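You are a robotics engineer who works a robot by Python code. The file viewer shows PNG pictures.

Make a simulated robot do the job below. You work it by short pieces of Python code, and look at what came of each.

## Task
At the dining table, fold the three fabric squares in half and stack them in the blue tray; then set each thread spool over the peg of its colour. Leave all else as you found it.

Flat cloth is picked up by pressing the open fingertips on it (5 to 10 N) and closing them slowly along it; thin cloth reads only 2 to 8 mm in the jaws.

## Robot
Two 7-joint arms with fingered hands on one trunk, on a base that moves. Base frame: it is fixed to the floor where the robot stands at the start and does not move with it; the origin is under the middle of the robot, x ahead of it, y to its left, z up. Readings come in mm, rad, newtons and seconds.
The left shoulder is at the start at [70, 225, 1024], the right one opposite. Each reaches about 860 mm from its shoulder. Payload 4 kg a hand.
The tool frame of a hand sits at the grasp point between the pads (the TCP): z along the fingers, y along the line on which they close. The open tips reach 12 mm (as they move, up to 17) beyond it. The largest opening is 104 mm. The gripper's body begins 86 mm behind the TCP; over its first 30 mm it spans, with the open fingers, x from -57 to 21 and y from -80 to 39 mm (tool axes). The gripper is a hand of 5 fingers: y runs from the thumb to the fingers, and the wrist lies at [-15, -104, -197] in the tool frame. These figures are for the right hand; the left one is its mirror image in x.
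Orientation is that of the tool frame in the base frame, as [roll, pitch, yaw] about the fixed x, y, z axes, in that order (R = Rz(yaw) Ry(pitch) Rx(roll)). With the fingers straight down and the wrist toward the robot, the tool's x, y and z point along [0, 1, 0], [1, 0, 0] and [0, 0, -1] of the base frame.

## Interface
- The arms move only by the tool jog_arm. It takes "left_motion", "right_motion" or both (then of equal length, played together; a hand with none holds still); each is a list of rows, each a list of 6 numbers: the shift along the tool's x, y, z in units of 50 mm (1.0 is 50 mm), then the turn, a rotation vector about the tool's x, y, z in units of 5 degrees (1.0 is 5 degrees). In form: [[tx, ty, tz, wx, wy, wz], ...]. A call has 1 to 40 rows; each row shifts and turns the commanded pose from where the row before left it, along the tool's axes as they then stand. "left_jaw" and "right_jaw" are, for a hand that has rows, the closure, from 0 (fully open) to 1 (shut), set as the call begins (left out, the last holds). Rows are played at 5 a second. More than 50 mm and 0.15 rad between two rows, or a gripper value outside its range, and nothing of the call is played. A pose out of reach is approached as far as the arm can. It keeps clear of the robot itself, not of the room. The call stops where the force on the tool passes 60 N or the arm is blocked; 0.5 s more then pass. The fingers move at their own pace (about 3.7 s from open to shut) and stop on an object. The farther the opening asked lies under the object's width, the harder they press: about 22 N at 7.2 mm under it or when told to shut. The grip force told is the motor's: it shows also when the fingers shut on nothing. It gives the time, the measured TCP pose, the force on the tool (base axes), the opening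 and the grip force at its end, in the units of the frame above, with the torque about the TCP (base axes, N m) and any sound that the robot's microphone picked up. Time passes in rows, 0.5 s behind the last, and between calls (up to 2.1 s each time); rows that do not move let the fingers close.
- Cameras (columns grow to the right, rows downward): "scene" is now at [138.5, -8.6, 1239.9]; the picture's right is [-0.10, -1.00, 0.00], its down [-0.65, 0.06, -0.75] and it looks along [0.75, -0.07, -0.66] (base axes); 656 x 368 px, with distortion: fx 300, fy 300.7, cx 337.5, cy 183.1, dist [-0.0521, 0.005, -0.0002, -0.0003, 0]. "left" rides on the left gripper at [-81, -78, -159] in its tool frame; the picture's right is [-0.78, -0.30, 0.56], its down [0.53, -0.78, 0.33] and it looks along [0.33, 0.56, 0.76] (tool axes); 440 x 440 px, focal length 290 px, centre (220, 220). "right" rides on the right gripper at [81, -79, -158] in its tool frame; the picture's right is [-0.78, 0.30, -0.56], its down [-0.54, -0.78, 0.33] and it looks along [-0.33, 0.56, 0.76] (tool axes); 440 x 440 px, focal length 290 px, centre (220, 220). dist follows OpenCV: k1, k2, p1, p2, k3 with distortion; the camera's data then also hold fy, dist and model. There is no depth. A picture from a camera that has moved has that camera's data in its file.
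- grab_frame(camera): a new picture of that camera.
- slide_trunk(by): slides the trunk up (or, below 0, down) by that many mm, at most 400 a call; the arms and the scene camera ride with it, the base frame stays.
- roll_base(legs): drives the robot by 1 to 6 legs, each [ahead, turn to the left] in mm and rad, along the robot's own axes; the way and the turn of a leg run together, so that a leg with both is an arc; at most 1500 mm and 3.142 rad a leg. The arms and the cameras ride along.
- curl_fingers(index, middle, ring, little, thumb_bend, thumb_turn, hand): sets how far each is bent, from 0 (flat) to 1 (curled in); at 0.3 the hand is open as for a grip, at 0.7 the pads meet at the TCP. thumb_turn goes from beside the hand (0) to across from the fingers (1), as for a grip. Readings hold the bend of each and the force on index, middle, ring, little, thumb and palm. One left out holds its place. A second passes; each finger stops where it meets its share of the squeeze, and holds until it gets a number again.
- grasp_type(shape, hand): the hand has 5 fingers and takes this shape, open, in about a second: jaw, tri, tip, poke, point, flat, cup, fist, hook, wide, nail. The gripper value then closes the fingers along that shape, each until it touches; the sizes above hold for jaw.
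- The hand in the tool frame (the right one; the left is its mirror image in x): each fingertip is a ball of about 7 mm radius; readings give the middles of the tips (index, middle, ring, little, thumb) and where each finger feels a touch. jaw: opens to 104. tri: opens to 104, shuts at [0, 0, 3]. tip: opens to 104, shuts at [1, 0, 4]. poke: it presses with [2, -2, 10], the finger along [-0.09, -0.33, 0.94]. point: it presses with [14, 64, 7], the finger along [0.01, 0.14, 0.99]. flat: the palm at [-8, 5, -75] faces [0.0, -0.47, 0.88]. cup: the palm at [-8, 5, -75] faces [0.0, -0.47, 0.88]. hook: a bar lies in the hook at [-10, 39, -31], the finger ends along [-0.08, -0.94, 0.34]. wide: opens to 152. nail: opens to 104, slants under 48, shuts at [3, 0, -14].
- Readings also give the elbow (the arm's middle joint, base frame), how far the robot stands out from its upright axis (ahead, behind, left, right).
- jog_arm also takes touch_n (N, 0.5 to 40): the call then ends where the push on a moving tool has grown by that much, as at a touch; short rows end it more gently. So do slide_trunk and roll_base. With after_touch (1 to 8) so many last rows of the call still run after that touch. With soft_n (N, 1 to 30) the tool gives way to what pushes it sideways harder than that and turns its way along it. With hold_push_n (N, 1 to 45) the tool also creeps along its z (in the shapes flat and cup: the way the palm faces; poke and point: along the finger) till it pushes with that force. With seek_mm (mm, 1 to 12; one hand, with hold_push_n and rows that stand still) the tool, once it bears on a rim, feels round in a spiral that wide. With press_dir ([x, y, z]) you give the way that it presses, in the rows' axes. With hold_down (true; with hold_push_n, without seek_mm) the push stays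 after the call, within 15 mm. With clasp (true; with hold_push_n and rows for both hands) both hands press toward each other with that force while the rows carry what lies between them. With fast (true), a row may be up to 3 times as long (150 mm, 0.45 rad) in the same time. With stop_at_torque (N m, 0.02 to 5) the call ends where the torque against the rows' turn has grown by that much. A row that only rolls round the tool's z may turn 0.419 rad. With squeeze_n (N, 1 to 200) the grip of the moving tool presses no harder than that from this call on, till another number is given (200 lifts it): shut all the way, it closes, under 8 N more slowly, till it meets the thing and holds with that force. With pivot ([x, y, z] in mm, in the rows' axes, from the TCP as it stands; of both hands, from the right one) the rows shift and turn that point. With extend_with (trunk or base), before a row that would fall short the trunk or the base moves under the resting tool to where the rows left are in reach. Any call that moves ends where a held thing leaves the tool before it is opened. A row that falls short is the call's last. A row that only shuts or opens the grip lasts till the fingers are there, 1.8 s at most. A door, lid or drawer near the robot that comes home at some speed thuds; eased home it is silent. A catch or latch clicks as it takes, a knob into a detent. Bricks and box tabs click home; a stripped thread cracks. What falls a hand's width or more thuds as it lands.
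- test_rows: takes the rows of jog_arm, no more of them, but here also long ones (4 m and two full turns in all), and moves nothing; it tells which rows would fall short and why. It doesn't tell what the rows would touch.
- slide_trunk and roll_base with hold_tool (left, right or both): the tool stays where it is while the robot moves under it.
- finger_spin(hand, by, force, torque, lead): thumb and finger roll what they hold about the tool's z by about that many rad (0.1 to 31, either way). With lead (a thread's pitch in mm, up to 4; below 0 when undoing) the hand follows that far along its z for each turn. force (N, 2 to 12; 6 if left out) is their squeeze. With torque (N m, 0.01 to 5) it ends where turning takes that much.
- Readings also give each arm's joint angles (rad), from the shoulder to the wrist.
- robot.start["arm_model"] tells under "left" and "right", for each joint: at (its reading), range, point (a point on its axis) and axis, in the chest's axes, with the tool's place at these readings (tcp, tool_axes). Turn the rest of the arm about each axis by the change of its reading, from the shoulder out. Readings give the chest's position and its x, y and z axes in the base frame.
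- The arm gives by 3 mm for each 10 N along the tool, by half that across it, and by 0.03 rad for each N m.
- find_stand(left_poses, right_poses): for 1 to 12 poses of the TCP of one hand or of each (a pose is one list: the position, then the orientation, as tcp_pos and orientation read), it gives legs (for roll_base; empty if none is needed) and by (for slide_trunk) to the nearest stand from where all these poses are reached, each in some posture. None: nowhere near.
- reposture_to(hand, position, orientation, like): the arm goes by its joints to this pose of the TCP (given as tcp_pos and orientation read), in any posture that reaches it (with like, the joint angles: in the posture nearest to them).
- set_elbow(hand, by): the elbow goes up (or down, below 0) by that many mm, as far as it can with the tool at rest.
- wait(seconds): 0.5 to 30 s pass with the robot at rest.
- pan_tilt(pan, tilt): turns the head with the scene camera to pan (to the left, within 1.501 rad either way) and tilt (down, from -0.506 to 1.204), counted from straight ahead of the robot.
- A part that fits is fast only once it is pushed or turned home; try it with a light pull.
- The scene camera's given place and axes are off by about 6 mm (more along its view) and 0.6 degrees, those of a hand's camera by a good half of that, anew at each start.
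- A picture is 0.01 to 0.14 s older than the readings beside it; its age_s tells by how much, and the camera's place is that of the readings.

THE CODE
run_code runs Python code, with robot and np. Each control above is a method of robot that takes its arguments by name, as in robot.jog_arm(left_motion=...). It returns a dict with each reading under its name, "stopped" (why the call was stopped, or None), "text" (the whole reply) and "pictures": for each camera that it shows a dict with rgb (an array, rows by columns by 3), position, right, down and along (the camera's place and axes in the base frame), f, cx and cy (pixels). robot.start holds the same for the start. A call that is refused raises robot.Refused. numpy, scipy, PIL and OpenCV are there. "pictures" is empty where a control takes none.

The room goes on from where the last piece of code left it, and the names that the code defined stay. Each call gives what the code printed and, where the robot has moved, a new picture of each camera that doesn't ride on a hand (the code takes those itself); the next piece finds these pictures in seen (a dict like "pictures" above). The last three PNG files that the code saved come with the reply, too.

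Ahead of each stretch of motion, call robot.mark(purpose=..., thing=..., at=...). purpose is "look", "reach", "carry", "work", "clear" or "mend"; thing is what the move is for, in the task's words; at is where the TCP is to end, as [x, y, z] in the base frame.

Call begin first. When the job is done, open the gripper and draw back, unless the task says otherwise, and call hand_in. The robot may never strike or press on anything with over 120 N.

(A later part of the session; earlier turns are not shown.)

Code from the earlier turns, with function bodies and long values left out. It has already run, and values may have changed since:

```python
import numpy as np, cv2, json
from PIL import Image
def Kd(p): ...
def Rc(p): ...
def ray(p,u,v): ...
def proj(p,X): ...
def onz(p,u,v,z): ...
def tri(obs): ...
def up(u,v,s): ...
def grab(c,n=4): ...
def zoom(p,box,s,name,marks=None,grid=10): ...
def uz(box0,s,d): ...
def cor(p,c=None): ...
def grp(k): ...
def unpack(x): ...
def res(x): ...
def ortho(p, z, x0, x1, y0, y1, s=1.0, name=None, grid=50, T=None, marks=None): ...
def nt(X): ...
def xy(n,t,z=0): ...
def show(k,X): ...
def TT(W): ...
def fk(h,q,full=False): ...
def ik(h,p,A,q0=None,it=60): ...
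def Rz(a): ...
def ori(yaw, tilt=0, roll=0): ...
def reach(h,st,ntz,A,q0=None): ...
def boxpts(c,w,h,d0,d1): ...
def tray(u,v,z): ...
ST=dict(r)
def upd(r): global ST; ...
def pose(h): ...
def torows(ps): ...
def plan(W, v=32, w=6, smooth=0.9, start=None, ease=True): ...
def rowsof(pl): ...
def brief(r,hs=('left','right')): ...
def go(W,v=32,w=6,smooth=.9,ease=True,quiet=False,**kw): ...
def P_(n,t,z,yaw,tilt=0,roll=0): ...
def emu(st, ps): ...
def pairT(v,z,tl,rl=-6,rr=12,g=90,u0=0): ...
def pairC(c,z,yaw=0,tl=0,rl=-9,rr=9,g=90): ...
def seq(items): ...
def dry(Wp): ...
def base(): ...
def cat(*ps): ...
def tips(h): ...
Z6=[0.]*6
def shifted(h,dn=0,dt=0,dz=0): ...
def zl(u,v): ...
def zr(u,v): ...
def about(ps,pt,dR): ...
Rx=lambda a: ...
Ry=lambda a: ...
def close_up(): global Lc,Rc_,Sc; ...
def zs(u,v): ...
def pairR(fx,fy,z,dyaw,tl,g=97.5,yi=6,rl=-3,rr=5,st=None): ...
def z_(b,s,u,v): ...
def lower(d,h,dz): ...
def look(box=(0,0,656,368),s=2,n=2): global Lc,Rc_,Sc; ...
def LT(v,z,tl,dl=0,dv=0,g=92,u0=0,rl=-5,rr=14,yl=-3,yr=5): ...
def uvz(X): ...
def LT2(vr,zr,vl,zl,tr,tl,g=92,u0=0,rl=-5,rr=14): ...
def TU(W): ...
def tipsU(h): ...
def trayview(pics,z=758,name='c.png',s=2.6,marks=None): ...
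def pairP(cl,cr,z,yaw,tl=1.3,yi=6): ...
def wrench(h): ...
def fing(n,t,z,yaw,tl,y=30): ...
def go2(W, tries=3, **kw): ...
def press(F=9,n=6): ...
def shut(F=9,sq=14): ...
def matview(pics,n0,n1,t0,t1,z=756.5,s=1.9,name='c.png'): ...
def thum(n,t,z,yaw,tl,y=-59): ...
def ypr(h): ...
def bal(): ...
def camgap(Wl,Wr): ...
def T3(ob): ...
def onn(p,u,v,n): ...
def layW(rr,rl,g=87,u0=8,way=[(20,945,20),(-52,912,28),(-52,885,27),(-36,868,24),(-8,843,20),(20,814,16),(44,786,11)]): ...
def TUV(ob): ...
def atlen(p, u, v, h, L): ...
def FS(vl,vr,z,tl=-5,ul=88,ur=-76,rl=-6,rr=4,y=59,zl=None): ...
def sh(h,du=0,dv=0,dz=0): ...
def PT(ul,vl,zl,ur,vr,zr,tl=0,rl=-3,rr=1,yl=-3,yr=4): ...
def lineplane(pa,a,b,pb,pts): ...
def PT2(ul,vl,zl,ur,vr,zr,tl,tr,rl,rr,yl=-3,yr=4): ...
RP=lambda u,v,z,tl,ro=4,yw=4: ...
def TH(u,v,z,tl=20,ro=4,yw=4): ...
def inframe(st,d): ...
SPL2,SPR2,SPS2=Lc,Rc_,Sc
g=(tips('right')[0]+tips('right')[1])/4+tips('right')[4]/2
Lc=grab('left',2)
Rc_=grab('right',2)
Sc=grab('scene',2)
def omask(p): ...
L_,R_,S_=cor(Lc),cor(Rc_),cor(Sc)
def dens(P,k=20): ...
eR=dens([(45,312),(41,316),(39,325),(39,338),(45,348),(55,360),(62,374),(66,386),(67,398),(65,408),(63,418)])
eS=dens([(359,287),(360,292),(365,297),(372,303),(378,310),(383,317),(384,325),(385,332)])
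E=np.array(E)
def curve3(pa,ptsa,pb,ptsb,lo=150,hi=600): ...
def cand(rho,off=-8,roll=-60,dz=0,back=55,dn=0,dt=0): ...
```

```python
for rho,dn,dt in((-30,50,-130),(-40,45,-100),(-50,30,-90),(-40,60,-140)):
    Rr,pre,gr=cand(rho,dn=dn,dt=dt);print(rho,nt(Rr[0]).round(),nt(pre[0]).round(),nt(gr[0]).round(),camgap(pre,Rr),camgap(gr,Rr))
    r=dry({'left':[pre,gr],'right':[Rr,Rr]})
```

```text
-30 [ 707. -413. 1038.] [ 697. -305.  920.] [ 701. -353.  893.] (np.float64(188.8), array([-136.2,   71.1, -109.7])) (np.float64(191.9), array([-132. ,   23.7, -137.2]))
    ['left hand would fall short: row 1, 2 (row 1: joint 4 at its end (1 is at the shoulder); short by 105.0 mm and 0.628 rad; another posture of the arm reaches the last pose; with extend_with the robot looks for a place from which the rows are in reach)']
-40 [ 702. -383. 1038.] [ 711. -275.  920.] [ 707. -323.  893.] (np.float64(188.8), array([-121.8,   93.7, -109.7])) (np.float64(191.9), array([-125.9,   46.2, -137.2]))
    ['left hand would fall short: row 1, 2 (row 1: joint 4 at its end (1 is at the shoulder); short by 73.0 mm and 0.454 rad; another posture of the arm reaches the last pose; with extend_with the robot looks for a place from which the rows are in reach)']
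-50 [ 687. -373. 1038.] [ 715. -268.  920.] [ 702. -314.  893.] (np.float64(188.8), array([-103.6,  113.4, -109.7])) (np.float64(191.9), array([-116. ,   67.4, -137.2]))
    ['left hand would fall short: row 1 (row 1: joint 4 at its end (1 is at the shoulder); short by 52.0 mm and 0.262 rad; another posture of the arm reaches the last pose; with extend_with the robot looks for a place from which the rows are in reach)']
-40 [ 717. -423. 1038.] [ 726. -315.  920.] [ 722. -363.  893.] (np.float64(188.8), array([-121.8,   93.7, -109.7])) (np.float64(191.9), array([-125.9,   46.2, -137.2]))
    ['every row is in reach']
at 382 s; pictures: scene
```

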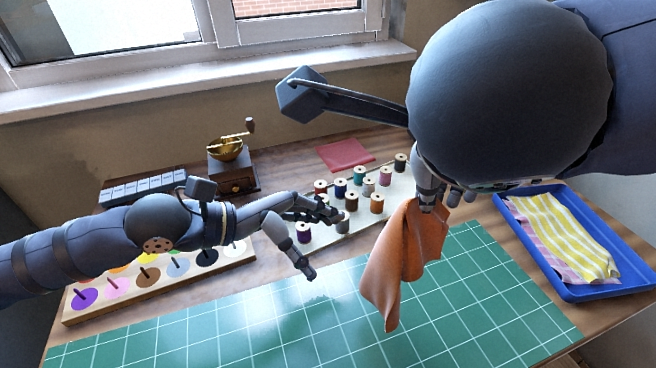

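```python
Rr,pre,gr=cand(-45,dn=65,dt=-180,back=60)
print(nt(Rr[0]).round(),nt(pre[0]).round(),nt(gr[0]).round())
st=(*base(),ST['chest position'][2]);q=np.array(ST['left_joint angles'])
for p in(pre,gr):
    q,e,el=reach('left',st,nt(p[0]),p[1],q);print(q.round(2),round(e,1),el.round())
midL=P_(745,-250,918,-25,2,-58);midR=P_(694,-385,1038,-65,10,0)
W={'left':[midL,pre],'right':[midR,Rr]}
r=dry({'left':[midL,pre,gr],'right':[midR,Rr,Rr]})
if 'every row' in r['text']:
    robot.mark(purpose='mend',thing='orange fabric square',at=list(map(float,pre[0])))
    r=go(W,v=16,w=5,smooth=1.6,left_jaw=.4);print(ST['right_fingertips'])
    look()
```

```text
[ 722. -463. 1038.] [ 741. -352.  923.] [ 732. -403.  893.]
[ 0.66  0.37 -0.8   2.28  0.16 -1.42  1.9 ] 0.1 [747.  72. 815.]
[ 0.66  0.26 -0.89  2.12  0.04 -1.33  1.93] 0.1 [729.  39. 806.]
    ['every row is in reach']
t 387.2 stopped stopped in row 17 (left hand): the arm was blocked (forearm on something outside); the commanded pose is now the measured one chest [330.4, 58.8, 1053.5] base [330.6, 60.5, -0.294]
  left nt [ 747.8 -349.5  923.4] F [1.0, 2.3, -1.0] w 63.9 g 0.0 ff [0.0, 0.0, 0.1, 0.0, 0.0, 0.0] elb [762.24  83.43 831.  ] q [0.714, 0.428, -0.859, 2.283, 0.155, -1.393, 1.965]
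  right nt [ 720.7 -463.6 1039.7] F [-1.1, -0.4, -1.0] w 0.0 g 14.2 ff [0.1, 0.0, 0.0, 0.0, 0.0, 0.1] elb [ 423.27 -473.49 1260.  ] q [2.295, 0.293, -1.991, 1.658, 1.517, -1.759, 2.033]
  > left joints allow a turn about the tool's z of: [6.109, -1.222]
  > right joints allow a turn about the tool's z of: [1.396, -3.665]
  > the left forearm leant on something, up to 70 N
  > hardest press of base, trunk or arm so far: 70 N
  > stops so far: 1
  > stopped in row 17 (left hand): the arm was blocked (forearm on something outside); the commanded pose is now the measured one
[[6.4, 0.5, 3.0], [-11.0, 1.2, 5.0], [-28.1, -0.5, 1.8], [-42.6, 2.6, -12.1], [-0.8, -9.9, 4.1]]
at 388 s; hardest press of base, trunk or arm so far: 70 N; pictures: scene, b.png, a.png
```

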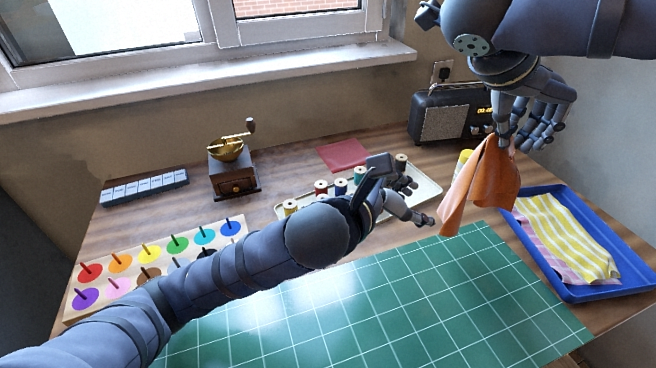

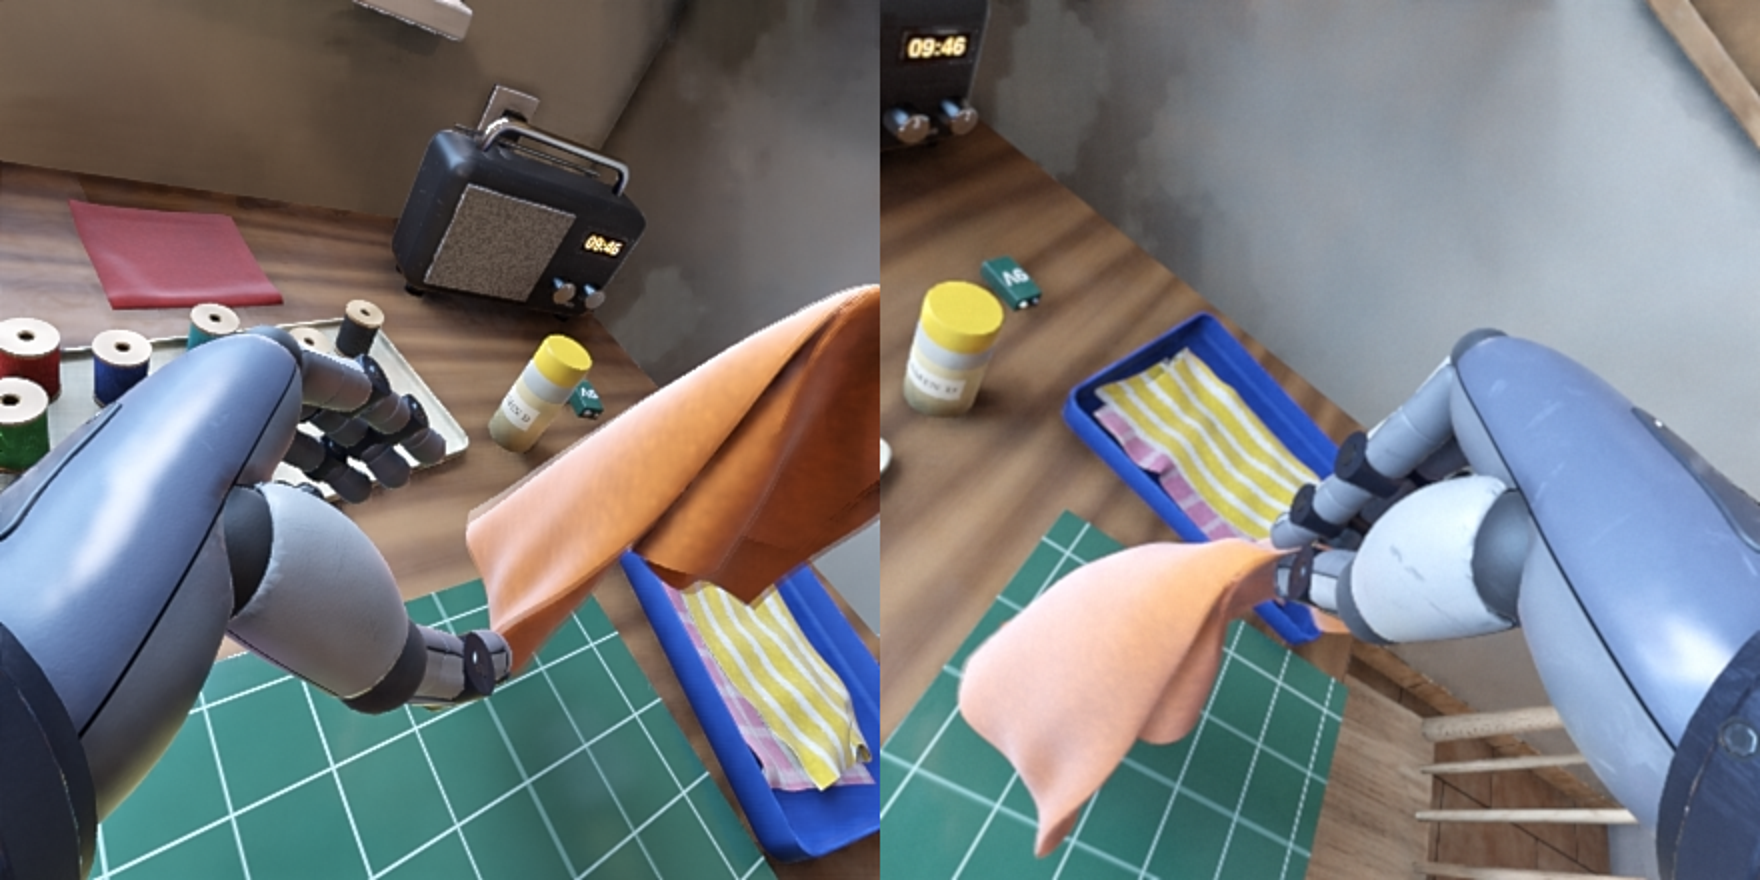

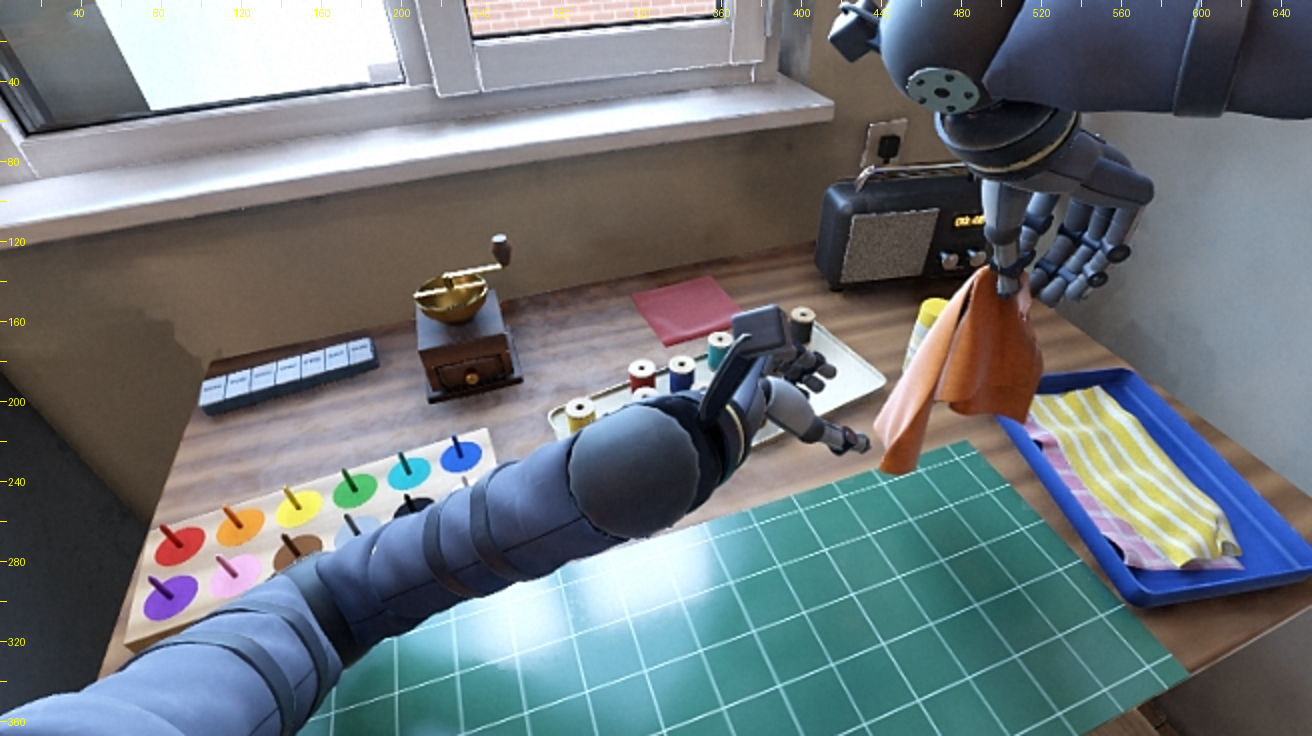

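```python
S_before=SPS2
robot.mark(purpose='mend',thing='orange fabric square',at=list(map(float,pose('left')[0]+np.array([0,0,110]))))
r=upd(robot.slide_trunk(by=110));brief(r);print(ST['right_fingertips'])
look()
a=np.array(ortho(S_before,755,480,1100,-640,340,1.0,None,T=TT,grid=50));b=np.array(ortho(Sc,755,480,1100,-640,340,1.0,None,T=TT,grid=50))
Image.fromarray(np.hstack([a,b])).save('c.png')
```

```text
t 389.8 stopped None chest [332.0, 59.2, 1163.4] base [330.6, 60.5, -0.294]
  left nt [ 749.5 -349.3 1031.9] F [0.0, 3.3, -1.9] w 63.9 g 0.1 ff [0.0, 0.0, 0.0, 0.1, 0.0, 0.0] elb [761.29  83.73 940.  ] q [0.714, 0.428, -0.859, 2.283, 0.154, -1.391, 1.963]
  right nt [ 722.2 -463.2 1146.9] F [-1.3, 1.6, -0.7] w 0.0 g 14.1 ff [0.0, 0.0, 0.0, 0.1, 0.0, 0.0] elb [ 423.36 -473.52 1370.  ] q [2.293, 0.293, -1.995, 1.662, 1.517, -1.758, 2.039]
  > hardest press of base, trunk or arm so far: 70 N
  > stops so far: 1
[[6.4, 0.5, 3.0], [-11.0, 1.2, 5.0], [-28.1, -0.5, 1.8], [-42.6, 2.6, -12.1], [-0.8, -9.9, 4.1]]
at 390 s; hardest press of base, trunk or arm so far: 70 N; pictures: scene, b.png, a.png, c.png
```

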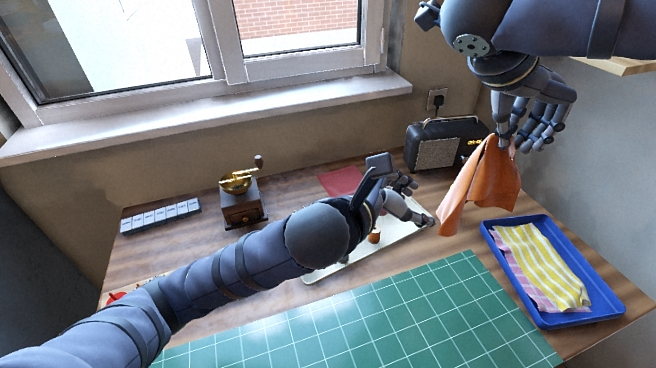

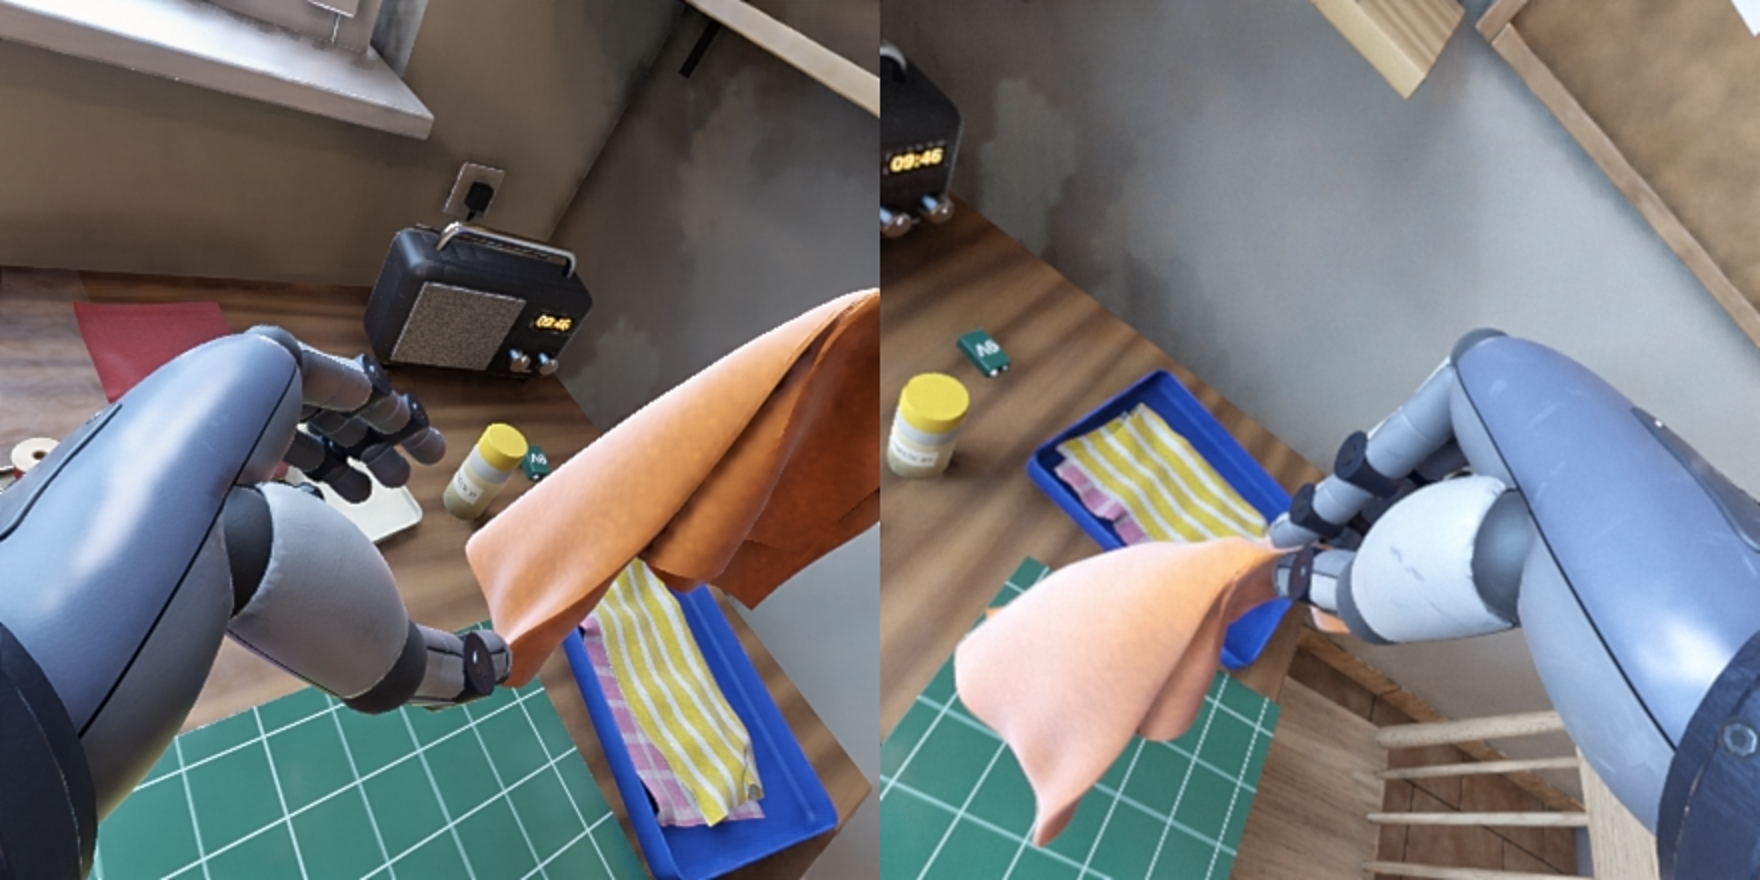

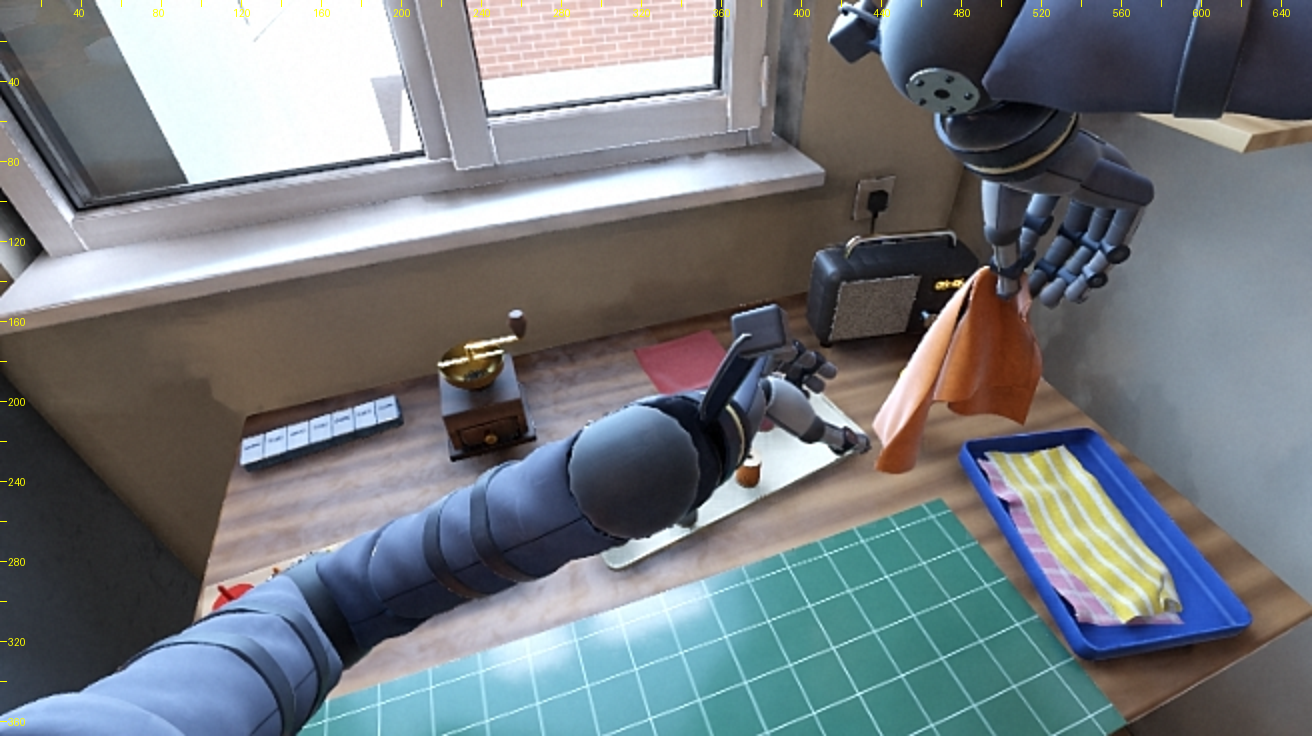

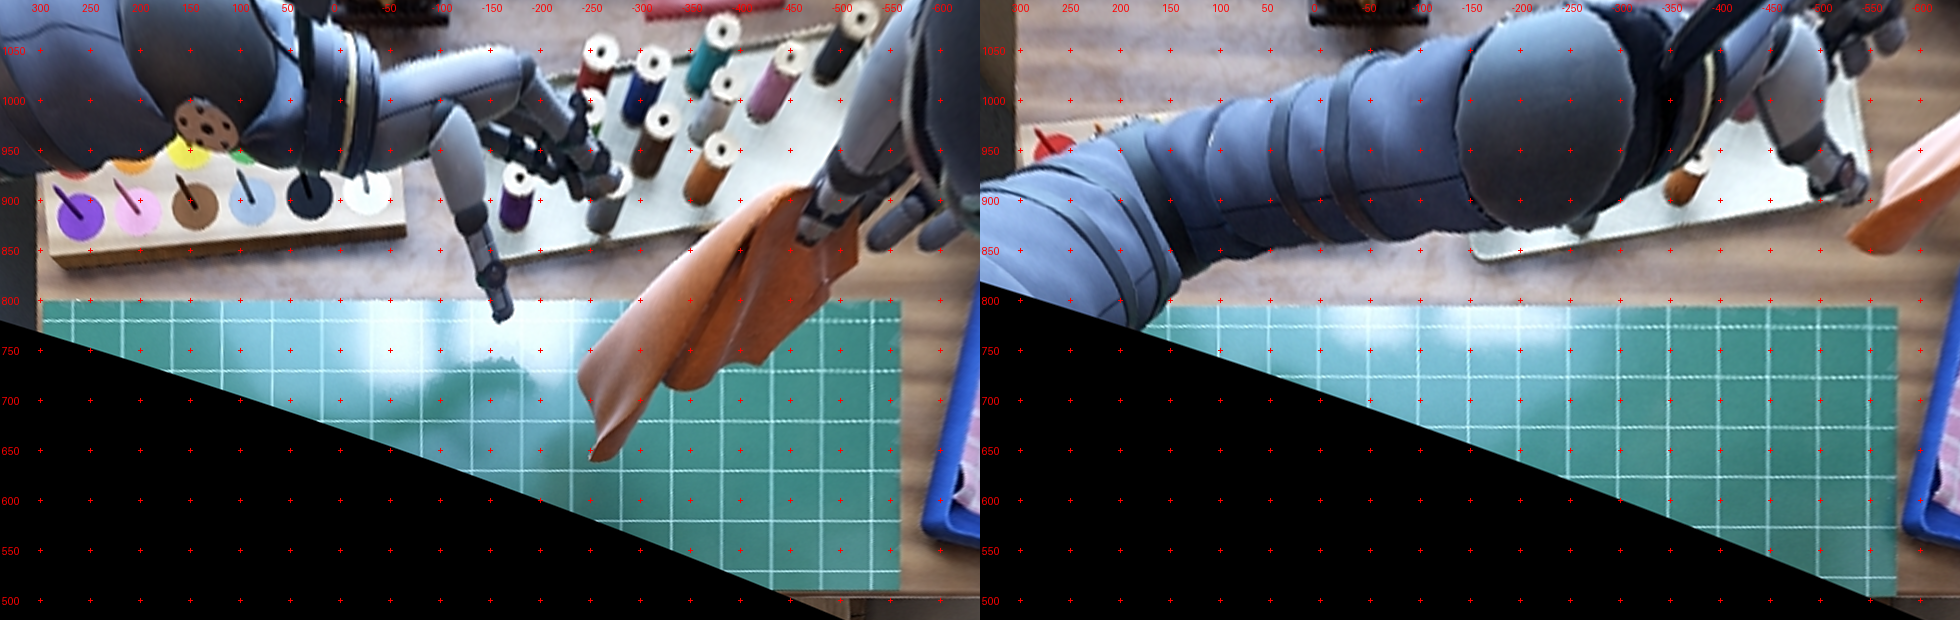

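```python
Lc=grab('left',2);Rc_=grab('right',2);Sc=grab('scene',2)
zoom(Sc,(410,120,540,250),7,'a.png',grid=10)
zoom(Rc_,(20,240,250,440),5,'b.png',grid=10)
zoom(Lc,(190,180,400,370),5,'c.png',grid=10)
L_,R_,S_=cor(Lc),cor(Rc_),cor(Sc)
ob=[(R_,264,49),(S_,622,75)];print('shelf',T3(ob),tri(ob)[1])
g=(tips('right')[0]+tips('right')[1])/4+tips('right')[4]/2;print(g,tips('left'))
```

```text
shelf [ 778.3 -768.3 1187.3] [0.1, 0.1]
[ 720.38 -459.61 1142.1 ] [[ 786.4  -361.18 1035.88]
 [ 787.77 -353.84 1021.72]
 [ 790.25 -342.57 1008.77]
 [ 793.01 -325.97 1002.97]
 [ 711.54 -345.84 1029.21]]
at 390 s; hardest press of base, trunk or arm so far: 70 N; pictures: a.png, b.png, c.png
```

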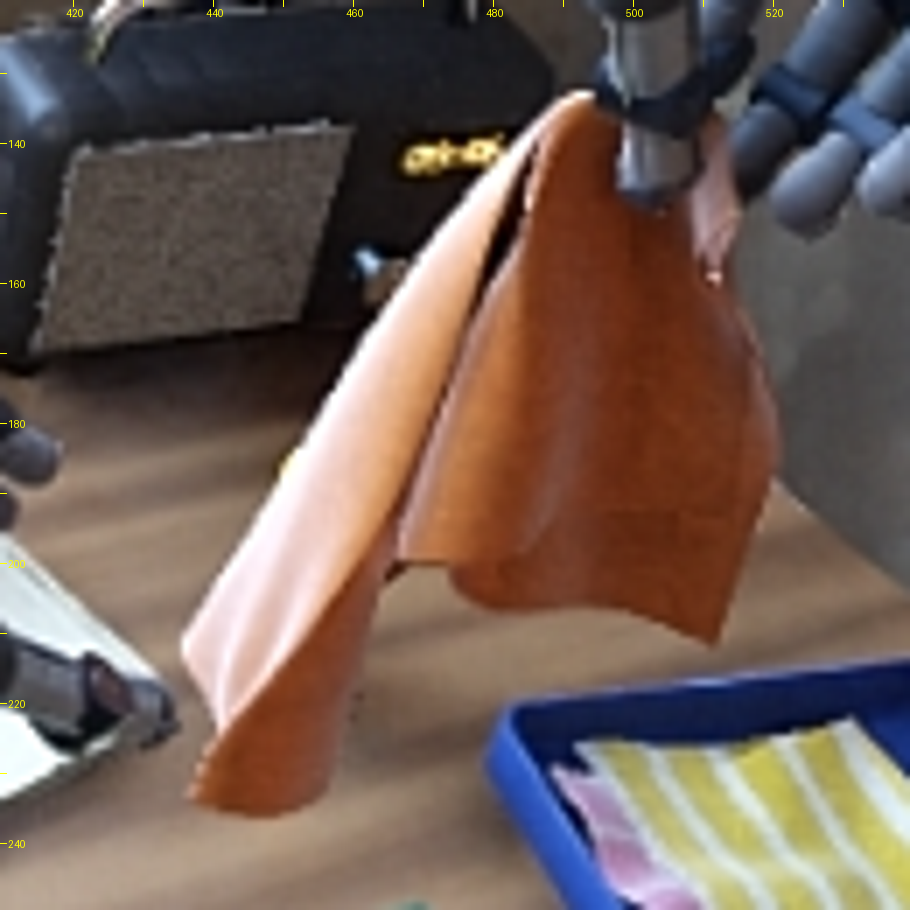

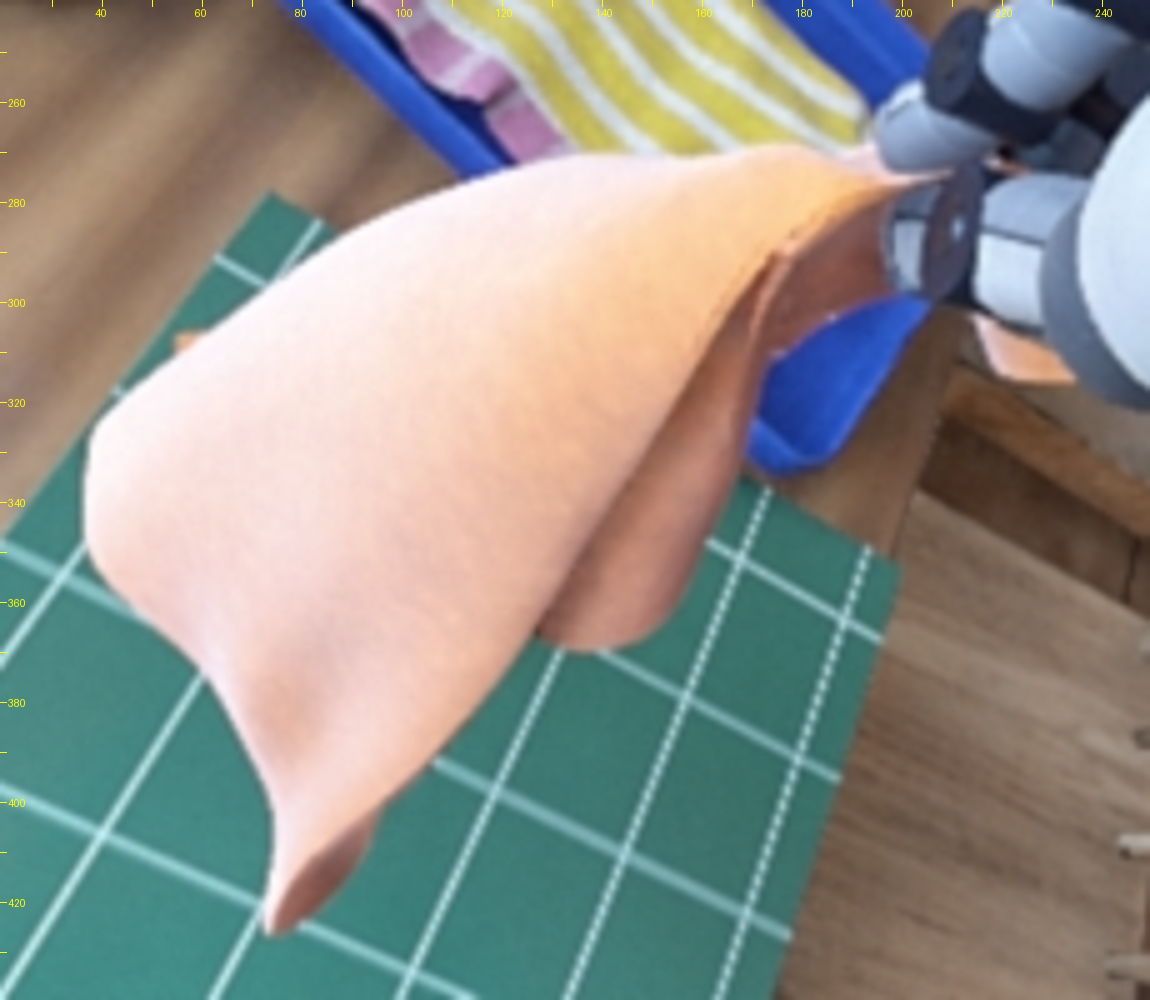

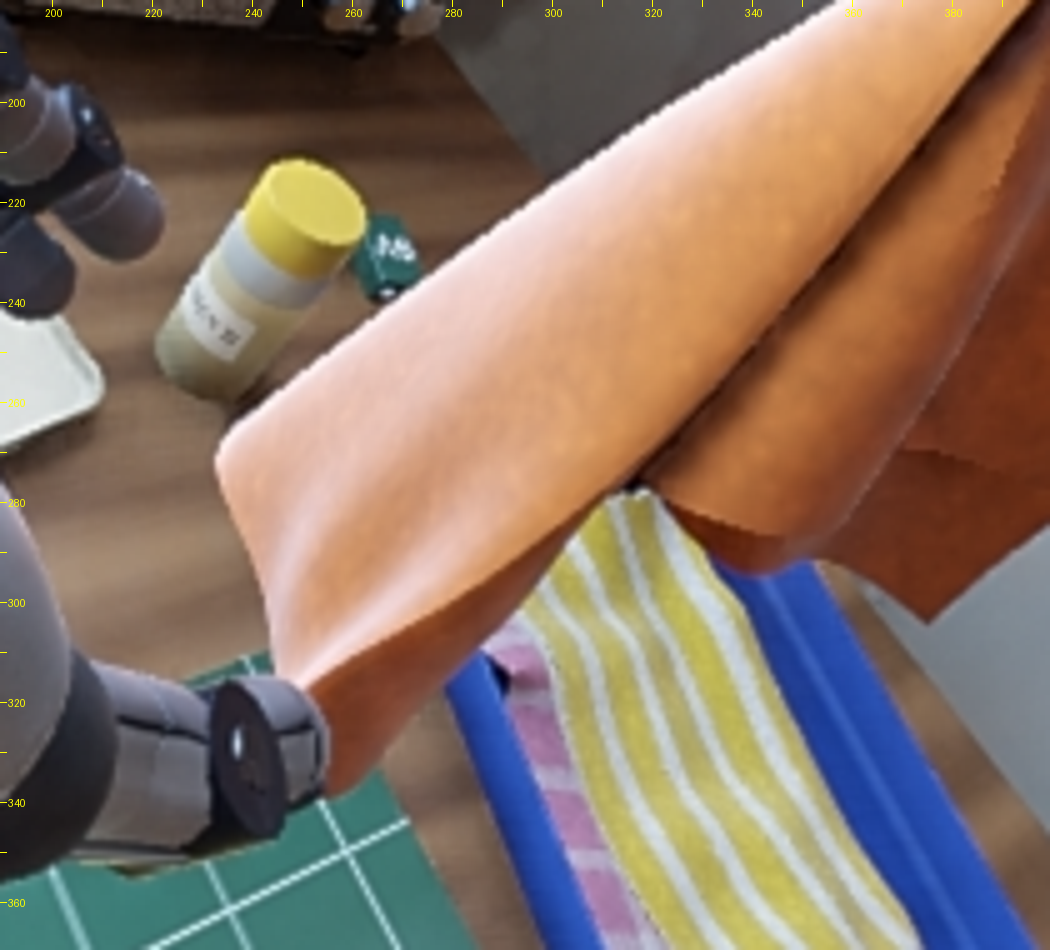

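```python
ob=[(R_,73.5,426),(S_,436.5,233)];B_=T3(ob);print('B',B_,tri(ob)[1])
RD=curve3(S_,[(437.5,230),(441,224),(450,214),(460,201),(468,188)],R_,[(73,425),(76,418),(82,412),(95,402),(112,386),(128,365),(150,328)],200,700)
print('wing');WG=curve3(S_,[(441,235),(447,236),(453,234),(456,231)],R_,[(73,426),(77,425),(84,421),(90,414),(95,403)],200,700)
print('panel');PN=curve3(L_,[(233,271),(238,287),(243,303),(245,314)],R_,[(38,330),(37,345),(45,360),(58,372),(68,387),(74,400),(74,412),(73,424)],150,500)
def elbows(W):
    st=(*base(),ST['chest position'][2]);out={}
    for h,ps in W.items():
        q=np.array(ST[h+'_joint angles']);es=[]
        for p in plan({h:ps},20,6,0,ease=False)[h][1:]:
            q,e,el=reach(h,st,nt(p[0]),p[1],q);es.append(np.r_[el,e])
        es=np.array(es);out[h]=es[:,2].min();print('  ',h,'elbow lowest',es[es[:,2].argmin()].round(),'end',es[-1].round(),'q',q.round(2))
    return min(out.values())
```

```text
B [ 720.6 -376.5  978.7] [1.8, 1.8]
(437.5, 230) [ 723. -377.  984.] 2.9 179.0
(441, 224) [ 725. -382.  995.] 0.2 166.0
(450, 214) [ 723. -393. 1018.] 0.3 141.0
(460, 201) [ 722. -405. 1044.] 0.1 113.0
(468, 188) [ 725. -415. 1066.] 0.7 88.0
wing
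(441, 235) [ 716. -381.  977.] 0.2 183.0
(447, 236) [ 711. -390.  976.] 0.2 180.0
(453, 234) [ 710. -400.  978.] 3.8 174.0
(456, 231) [ 708. -403.  987.] 10.7 166.0
panel
(233, 271) [ 783. -422.  953.] 2.2 203.0
(238, 287) [ 762. -413.  960.] 0.1 193.0
(243, 303) [ 745. -406.  963.] 0.2 188.0
(245, 314) [ 734. -400.  966.] 0.1 186.0
at 390 s; hardest press of base, trunk or arm so far: 70 N; pictures: none, as the robot has not moved
```

```python
A=ori(-10,0,-60);pg=xy(722,-402,1002)
W={'left':[(pg-32*A[:,2],A),(pg,A)]}
e=elbows(W);r=dry(W)
if 'every row' in r['text'] and e>880:
    robot.mark(purpose='mend',thing='orange fabric square',at=list(map(float,pg)))
    r=go(W,v=[14,10],left_jaw=.55);print(tips('left'))
    look(box=(380,100,560,260),s=5)
```

```text
left elbow lowest [740.  41. 925.   0.] end [740.  41. 925.   0.] q [ 0.7   0.28 -0.96  2.13  0.03 -1.35  2.  ]
    ['every row is in reach']
t 392.6 stopped None chest [331.5, 59.2, 1163.6] base [330.6, 60.5, -0.294]
  left nt [ 721.5 -402.  1002.7] F [-0.6, 2.1, -1.6] w 46.6 g 0.0 ff [0.0, 0.0, 0.0, 0.0, 0.1, 0.0] elb [738.66  39.54 925.  ] q [0.702, 0.276, -0.96, 2.135, 0.03, -1.356, 1.998]
  > left joints allow a turn about the tool's z of: [6.109, -1.396]
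  > hardest press of base, trunk or arm so far: 70 N
  > stops so far: 1
[[ 749.87 -413.06 1006.25]
 [ 752.02 -403.39  991.99]
 [ 755.51 -394.74  978.08]
 [ 759.3  -376.76  973.13]
 [ 689.57 -399.01 1001.53]]
at 393 s; hardest press of base, trunk or arm so far: 70 N; pictures: scene, b.png, a.png
```

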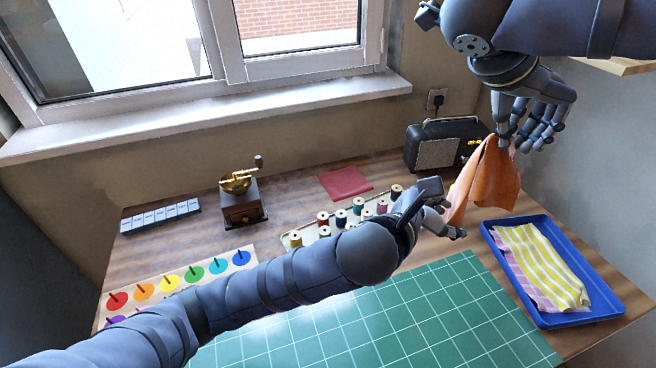

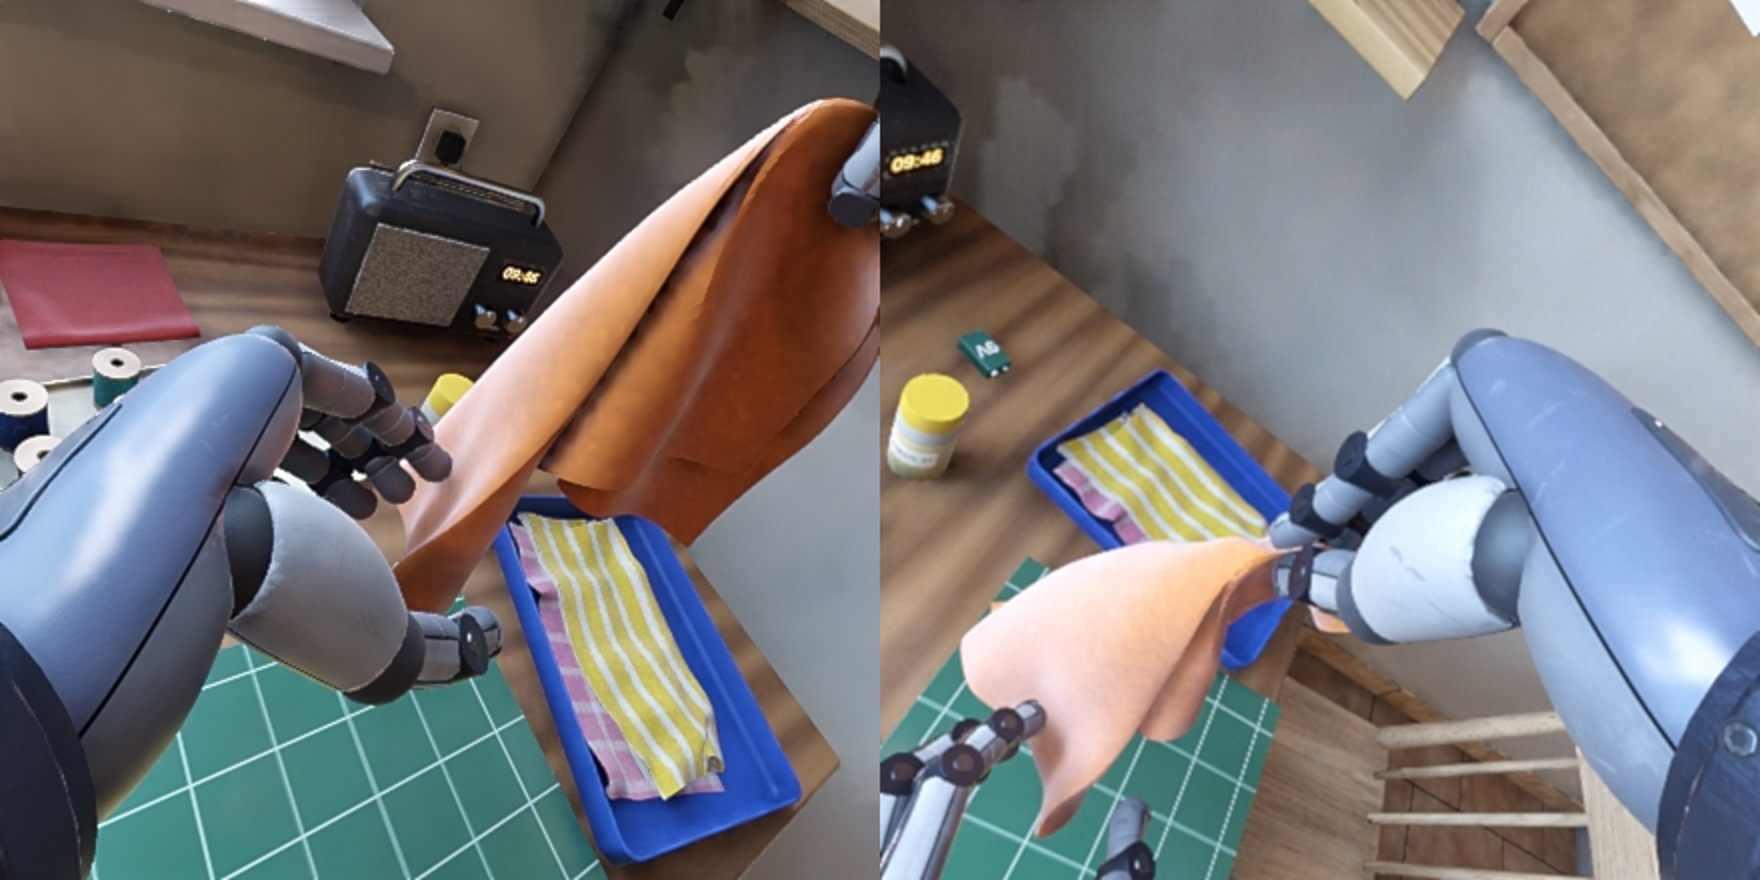

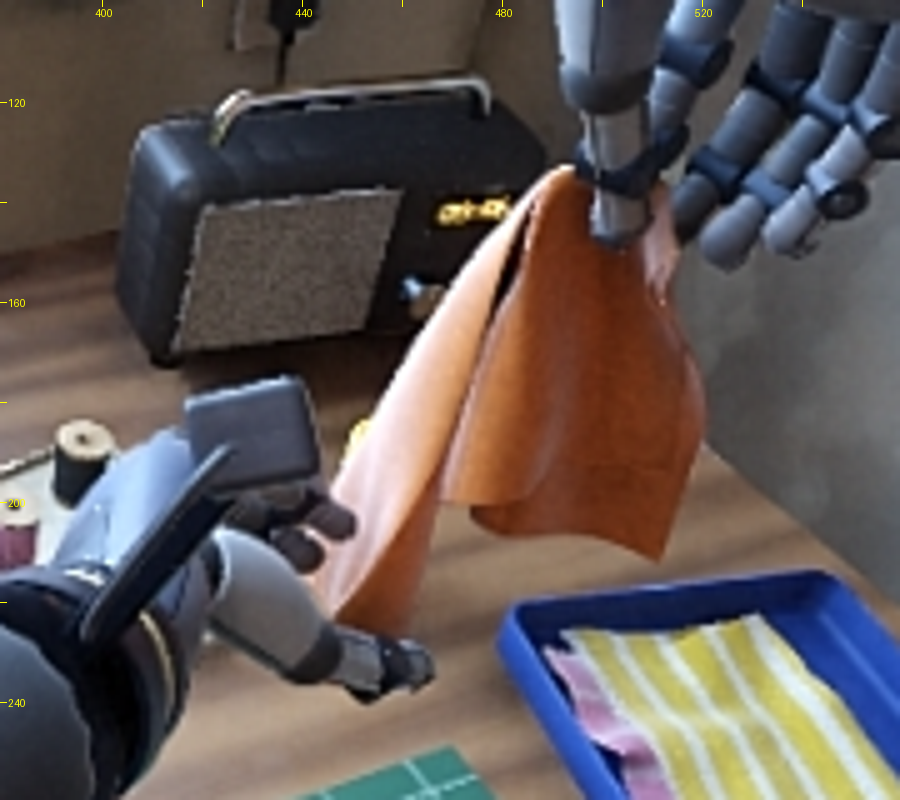

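```python
robot.mark(purpose='mend',thing='orange fabric square',at=list(map(float,pose('left')[0])))
rows=[[0,0,.02,0,0,0]]*4+[Z6]*6
r=upd(robot.jog_arm(left_motion=rows,left_jaw=1,squeeze_n=14));brief(r,['left'])
if r['stopped'] and 'held thing' in r['stopped']:
    r=upd(robot.jog_arm(left_motion=[Z6]*4,left_jaw=1,squeeze_n=14));brief(r,['left'])
print(ST['left_fingertips'])
look(box=(380,100,560,260),s=5)
```

```text
t 397.1 stopped None chest [331.5, 59.3, 1163.6] base [330.6, 60.5, -0.294]
  left nt [ 721.  -405.5 1001.4] F [0.3, 2.3, -1.3] w 0.0 g 13.9 ff [0.0, 0.0, 0.0, 0.1, 0.0, 0.0] elb [737.74  36.69 925.  ] q [0.702, 0.267, -0.963, 2.124, 0.024, -1.351, 1.998]
  > left_mean force: [0.23, 2.26, -1.37]
  > right_mean force: [-1.59, 1.41, -1.36]
  > left joints allow a turn about the tool's z of: [6.109, -1.396]
  > hardest press of base, trunk or arm so far: 70 N
  > stops so far: 1
[[-5.6, 3.2, 4.0], [11.2, 1.9, 3.9], [26.9, -0.4, 0.4], [42.5, 2.1, -12.5], [0.6, -7.8, 4.5]]
at 397 s; hardest press of base, trunk or arm so far: 70 N; pictures: scene, b.png, a.png
```

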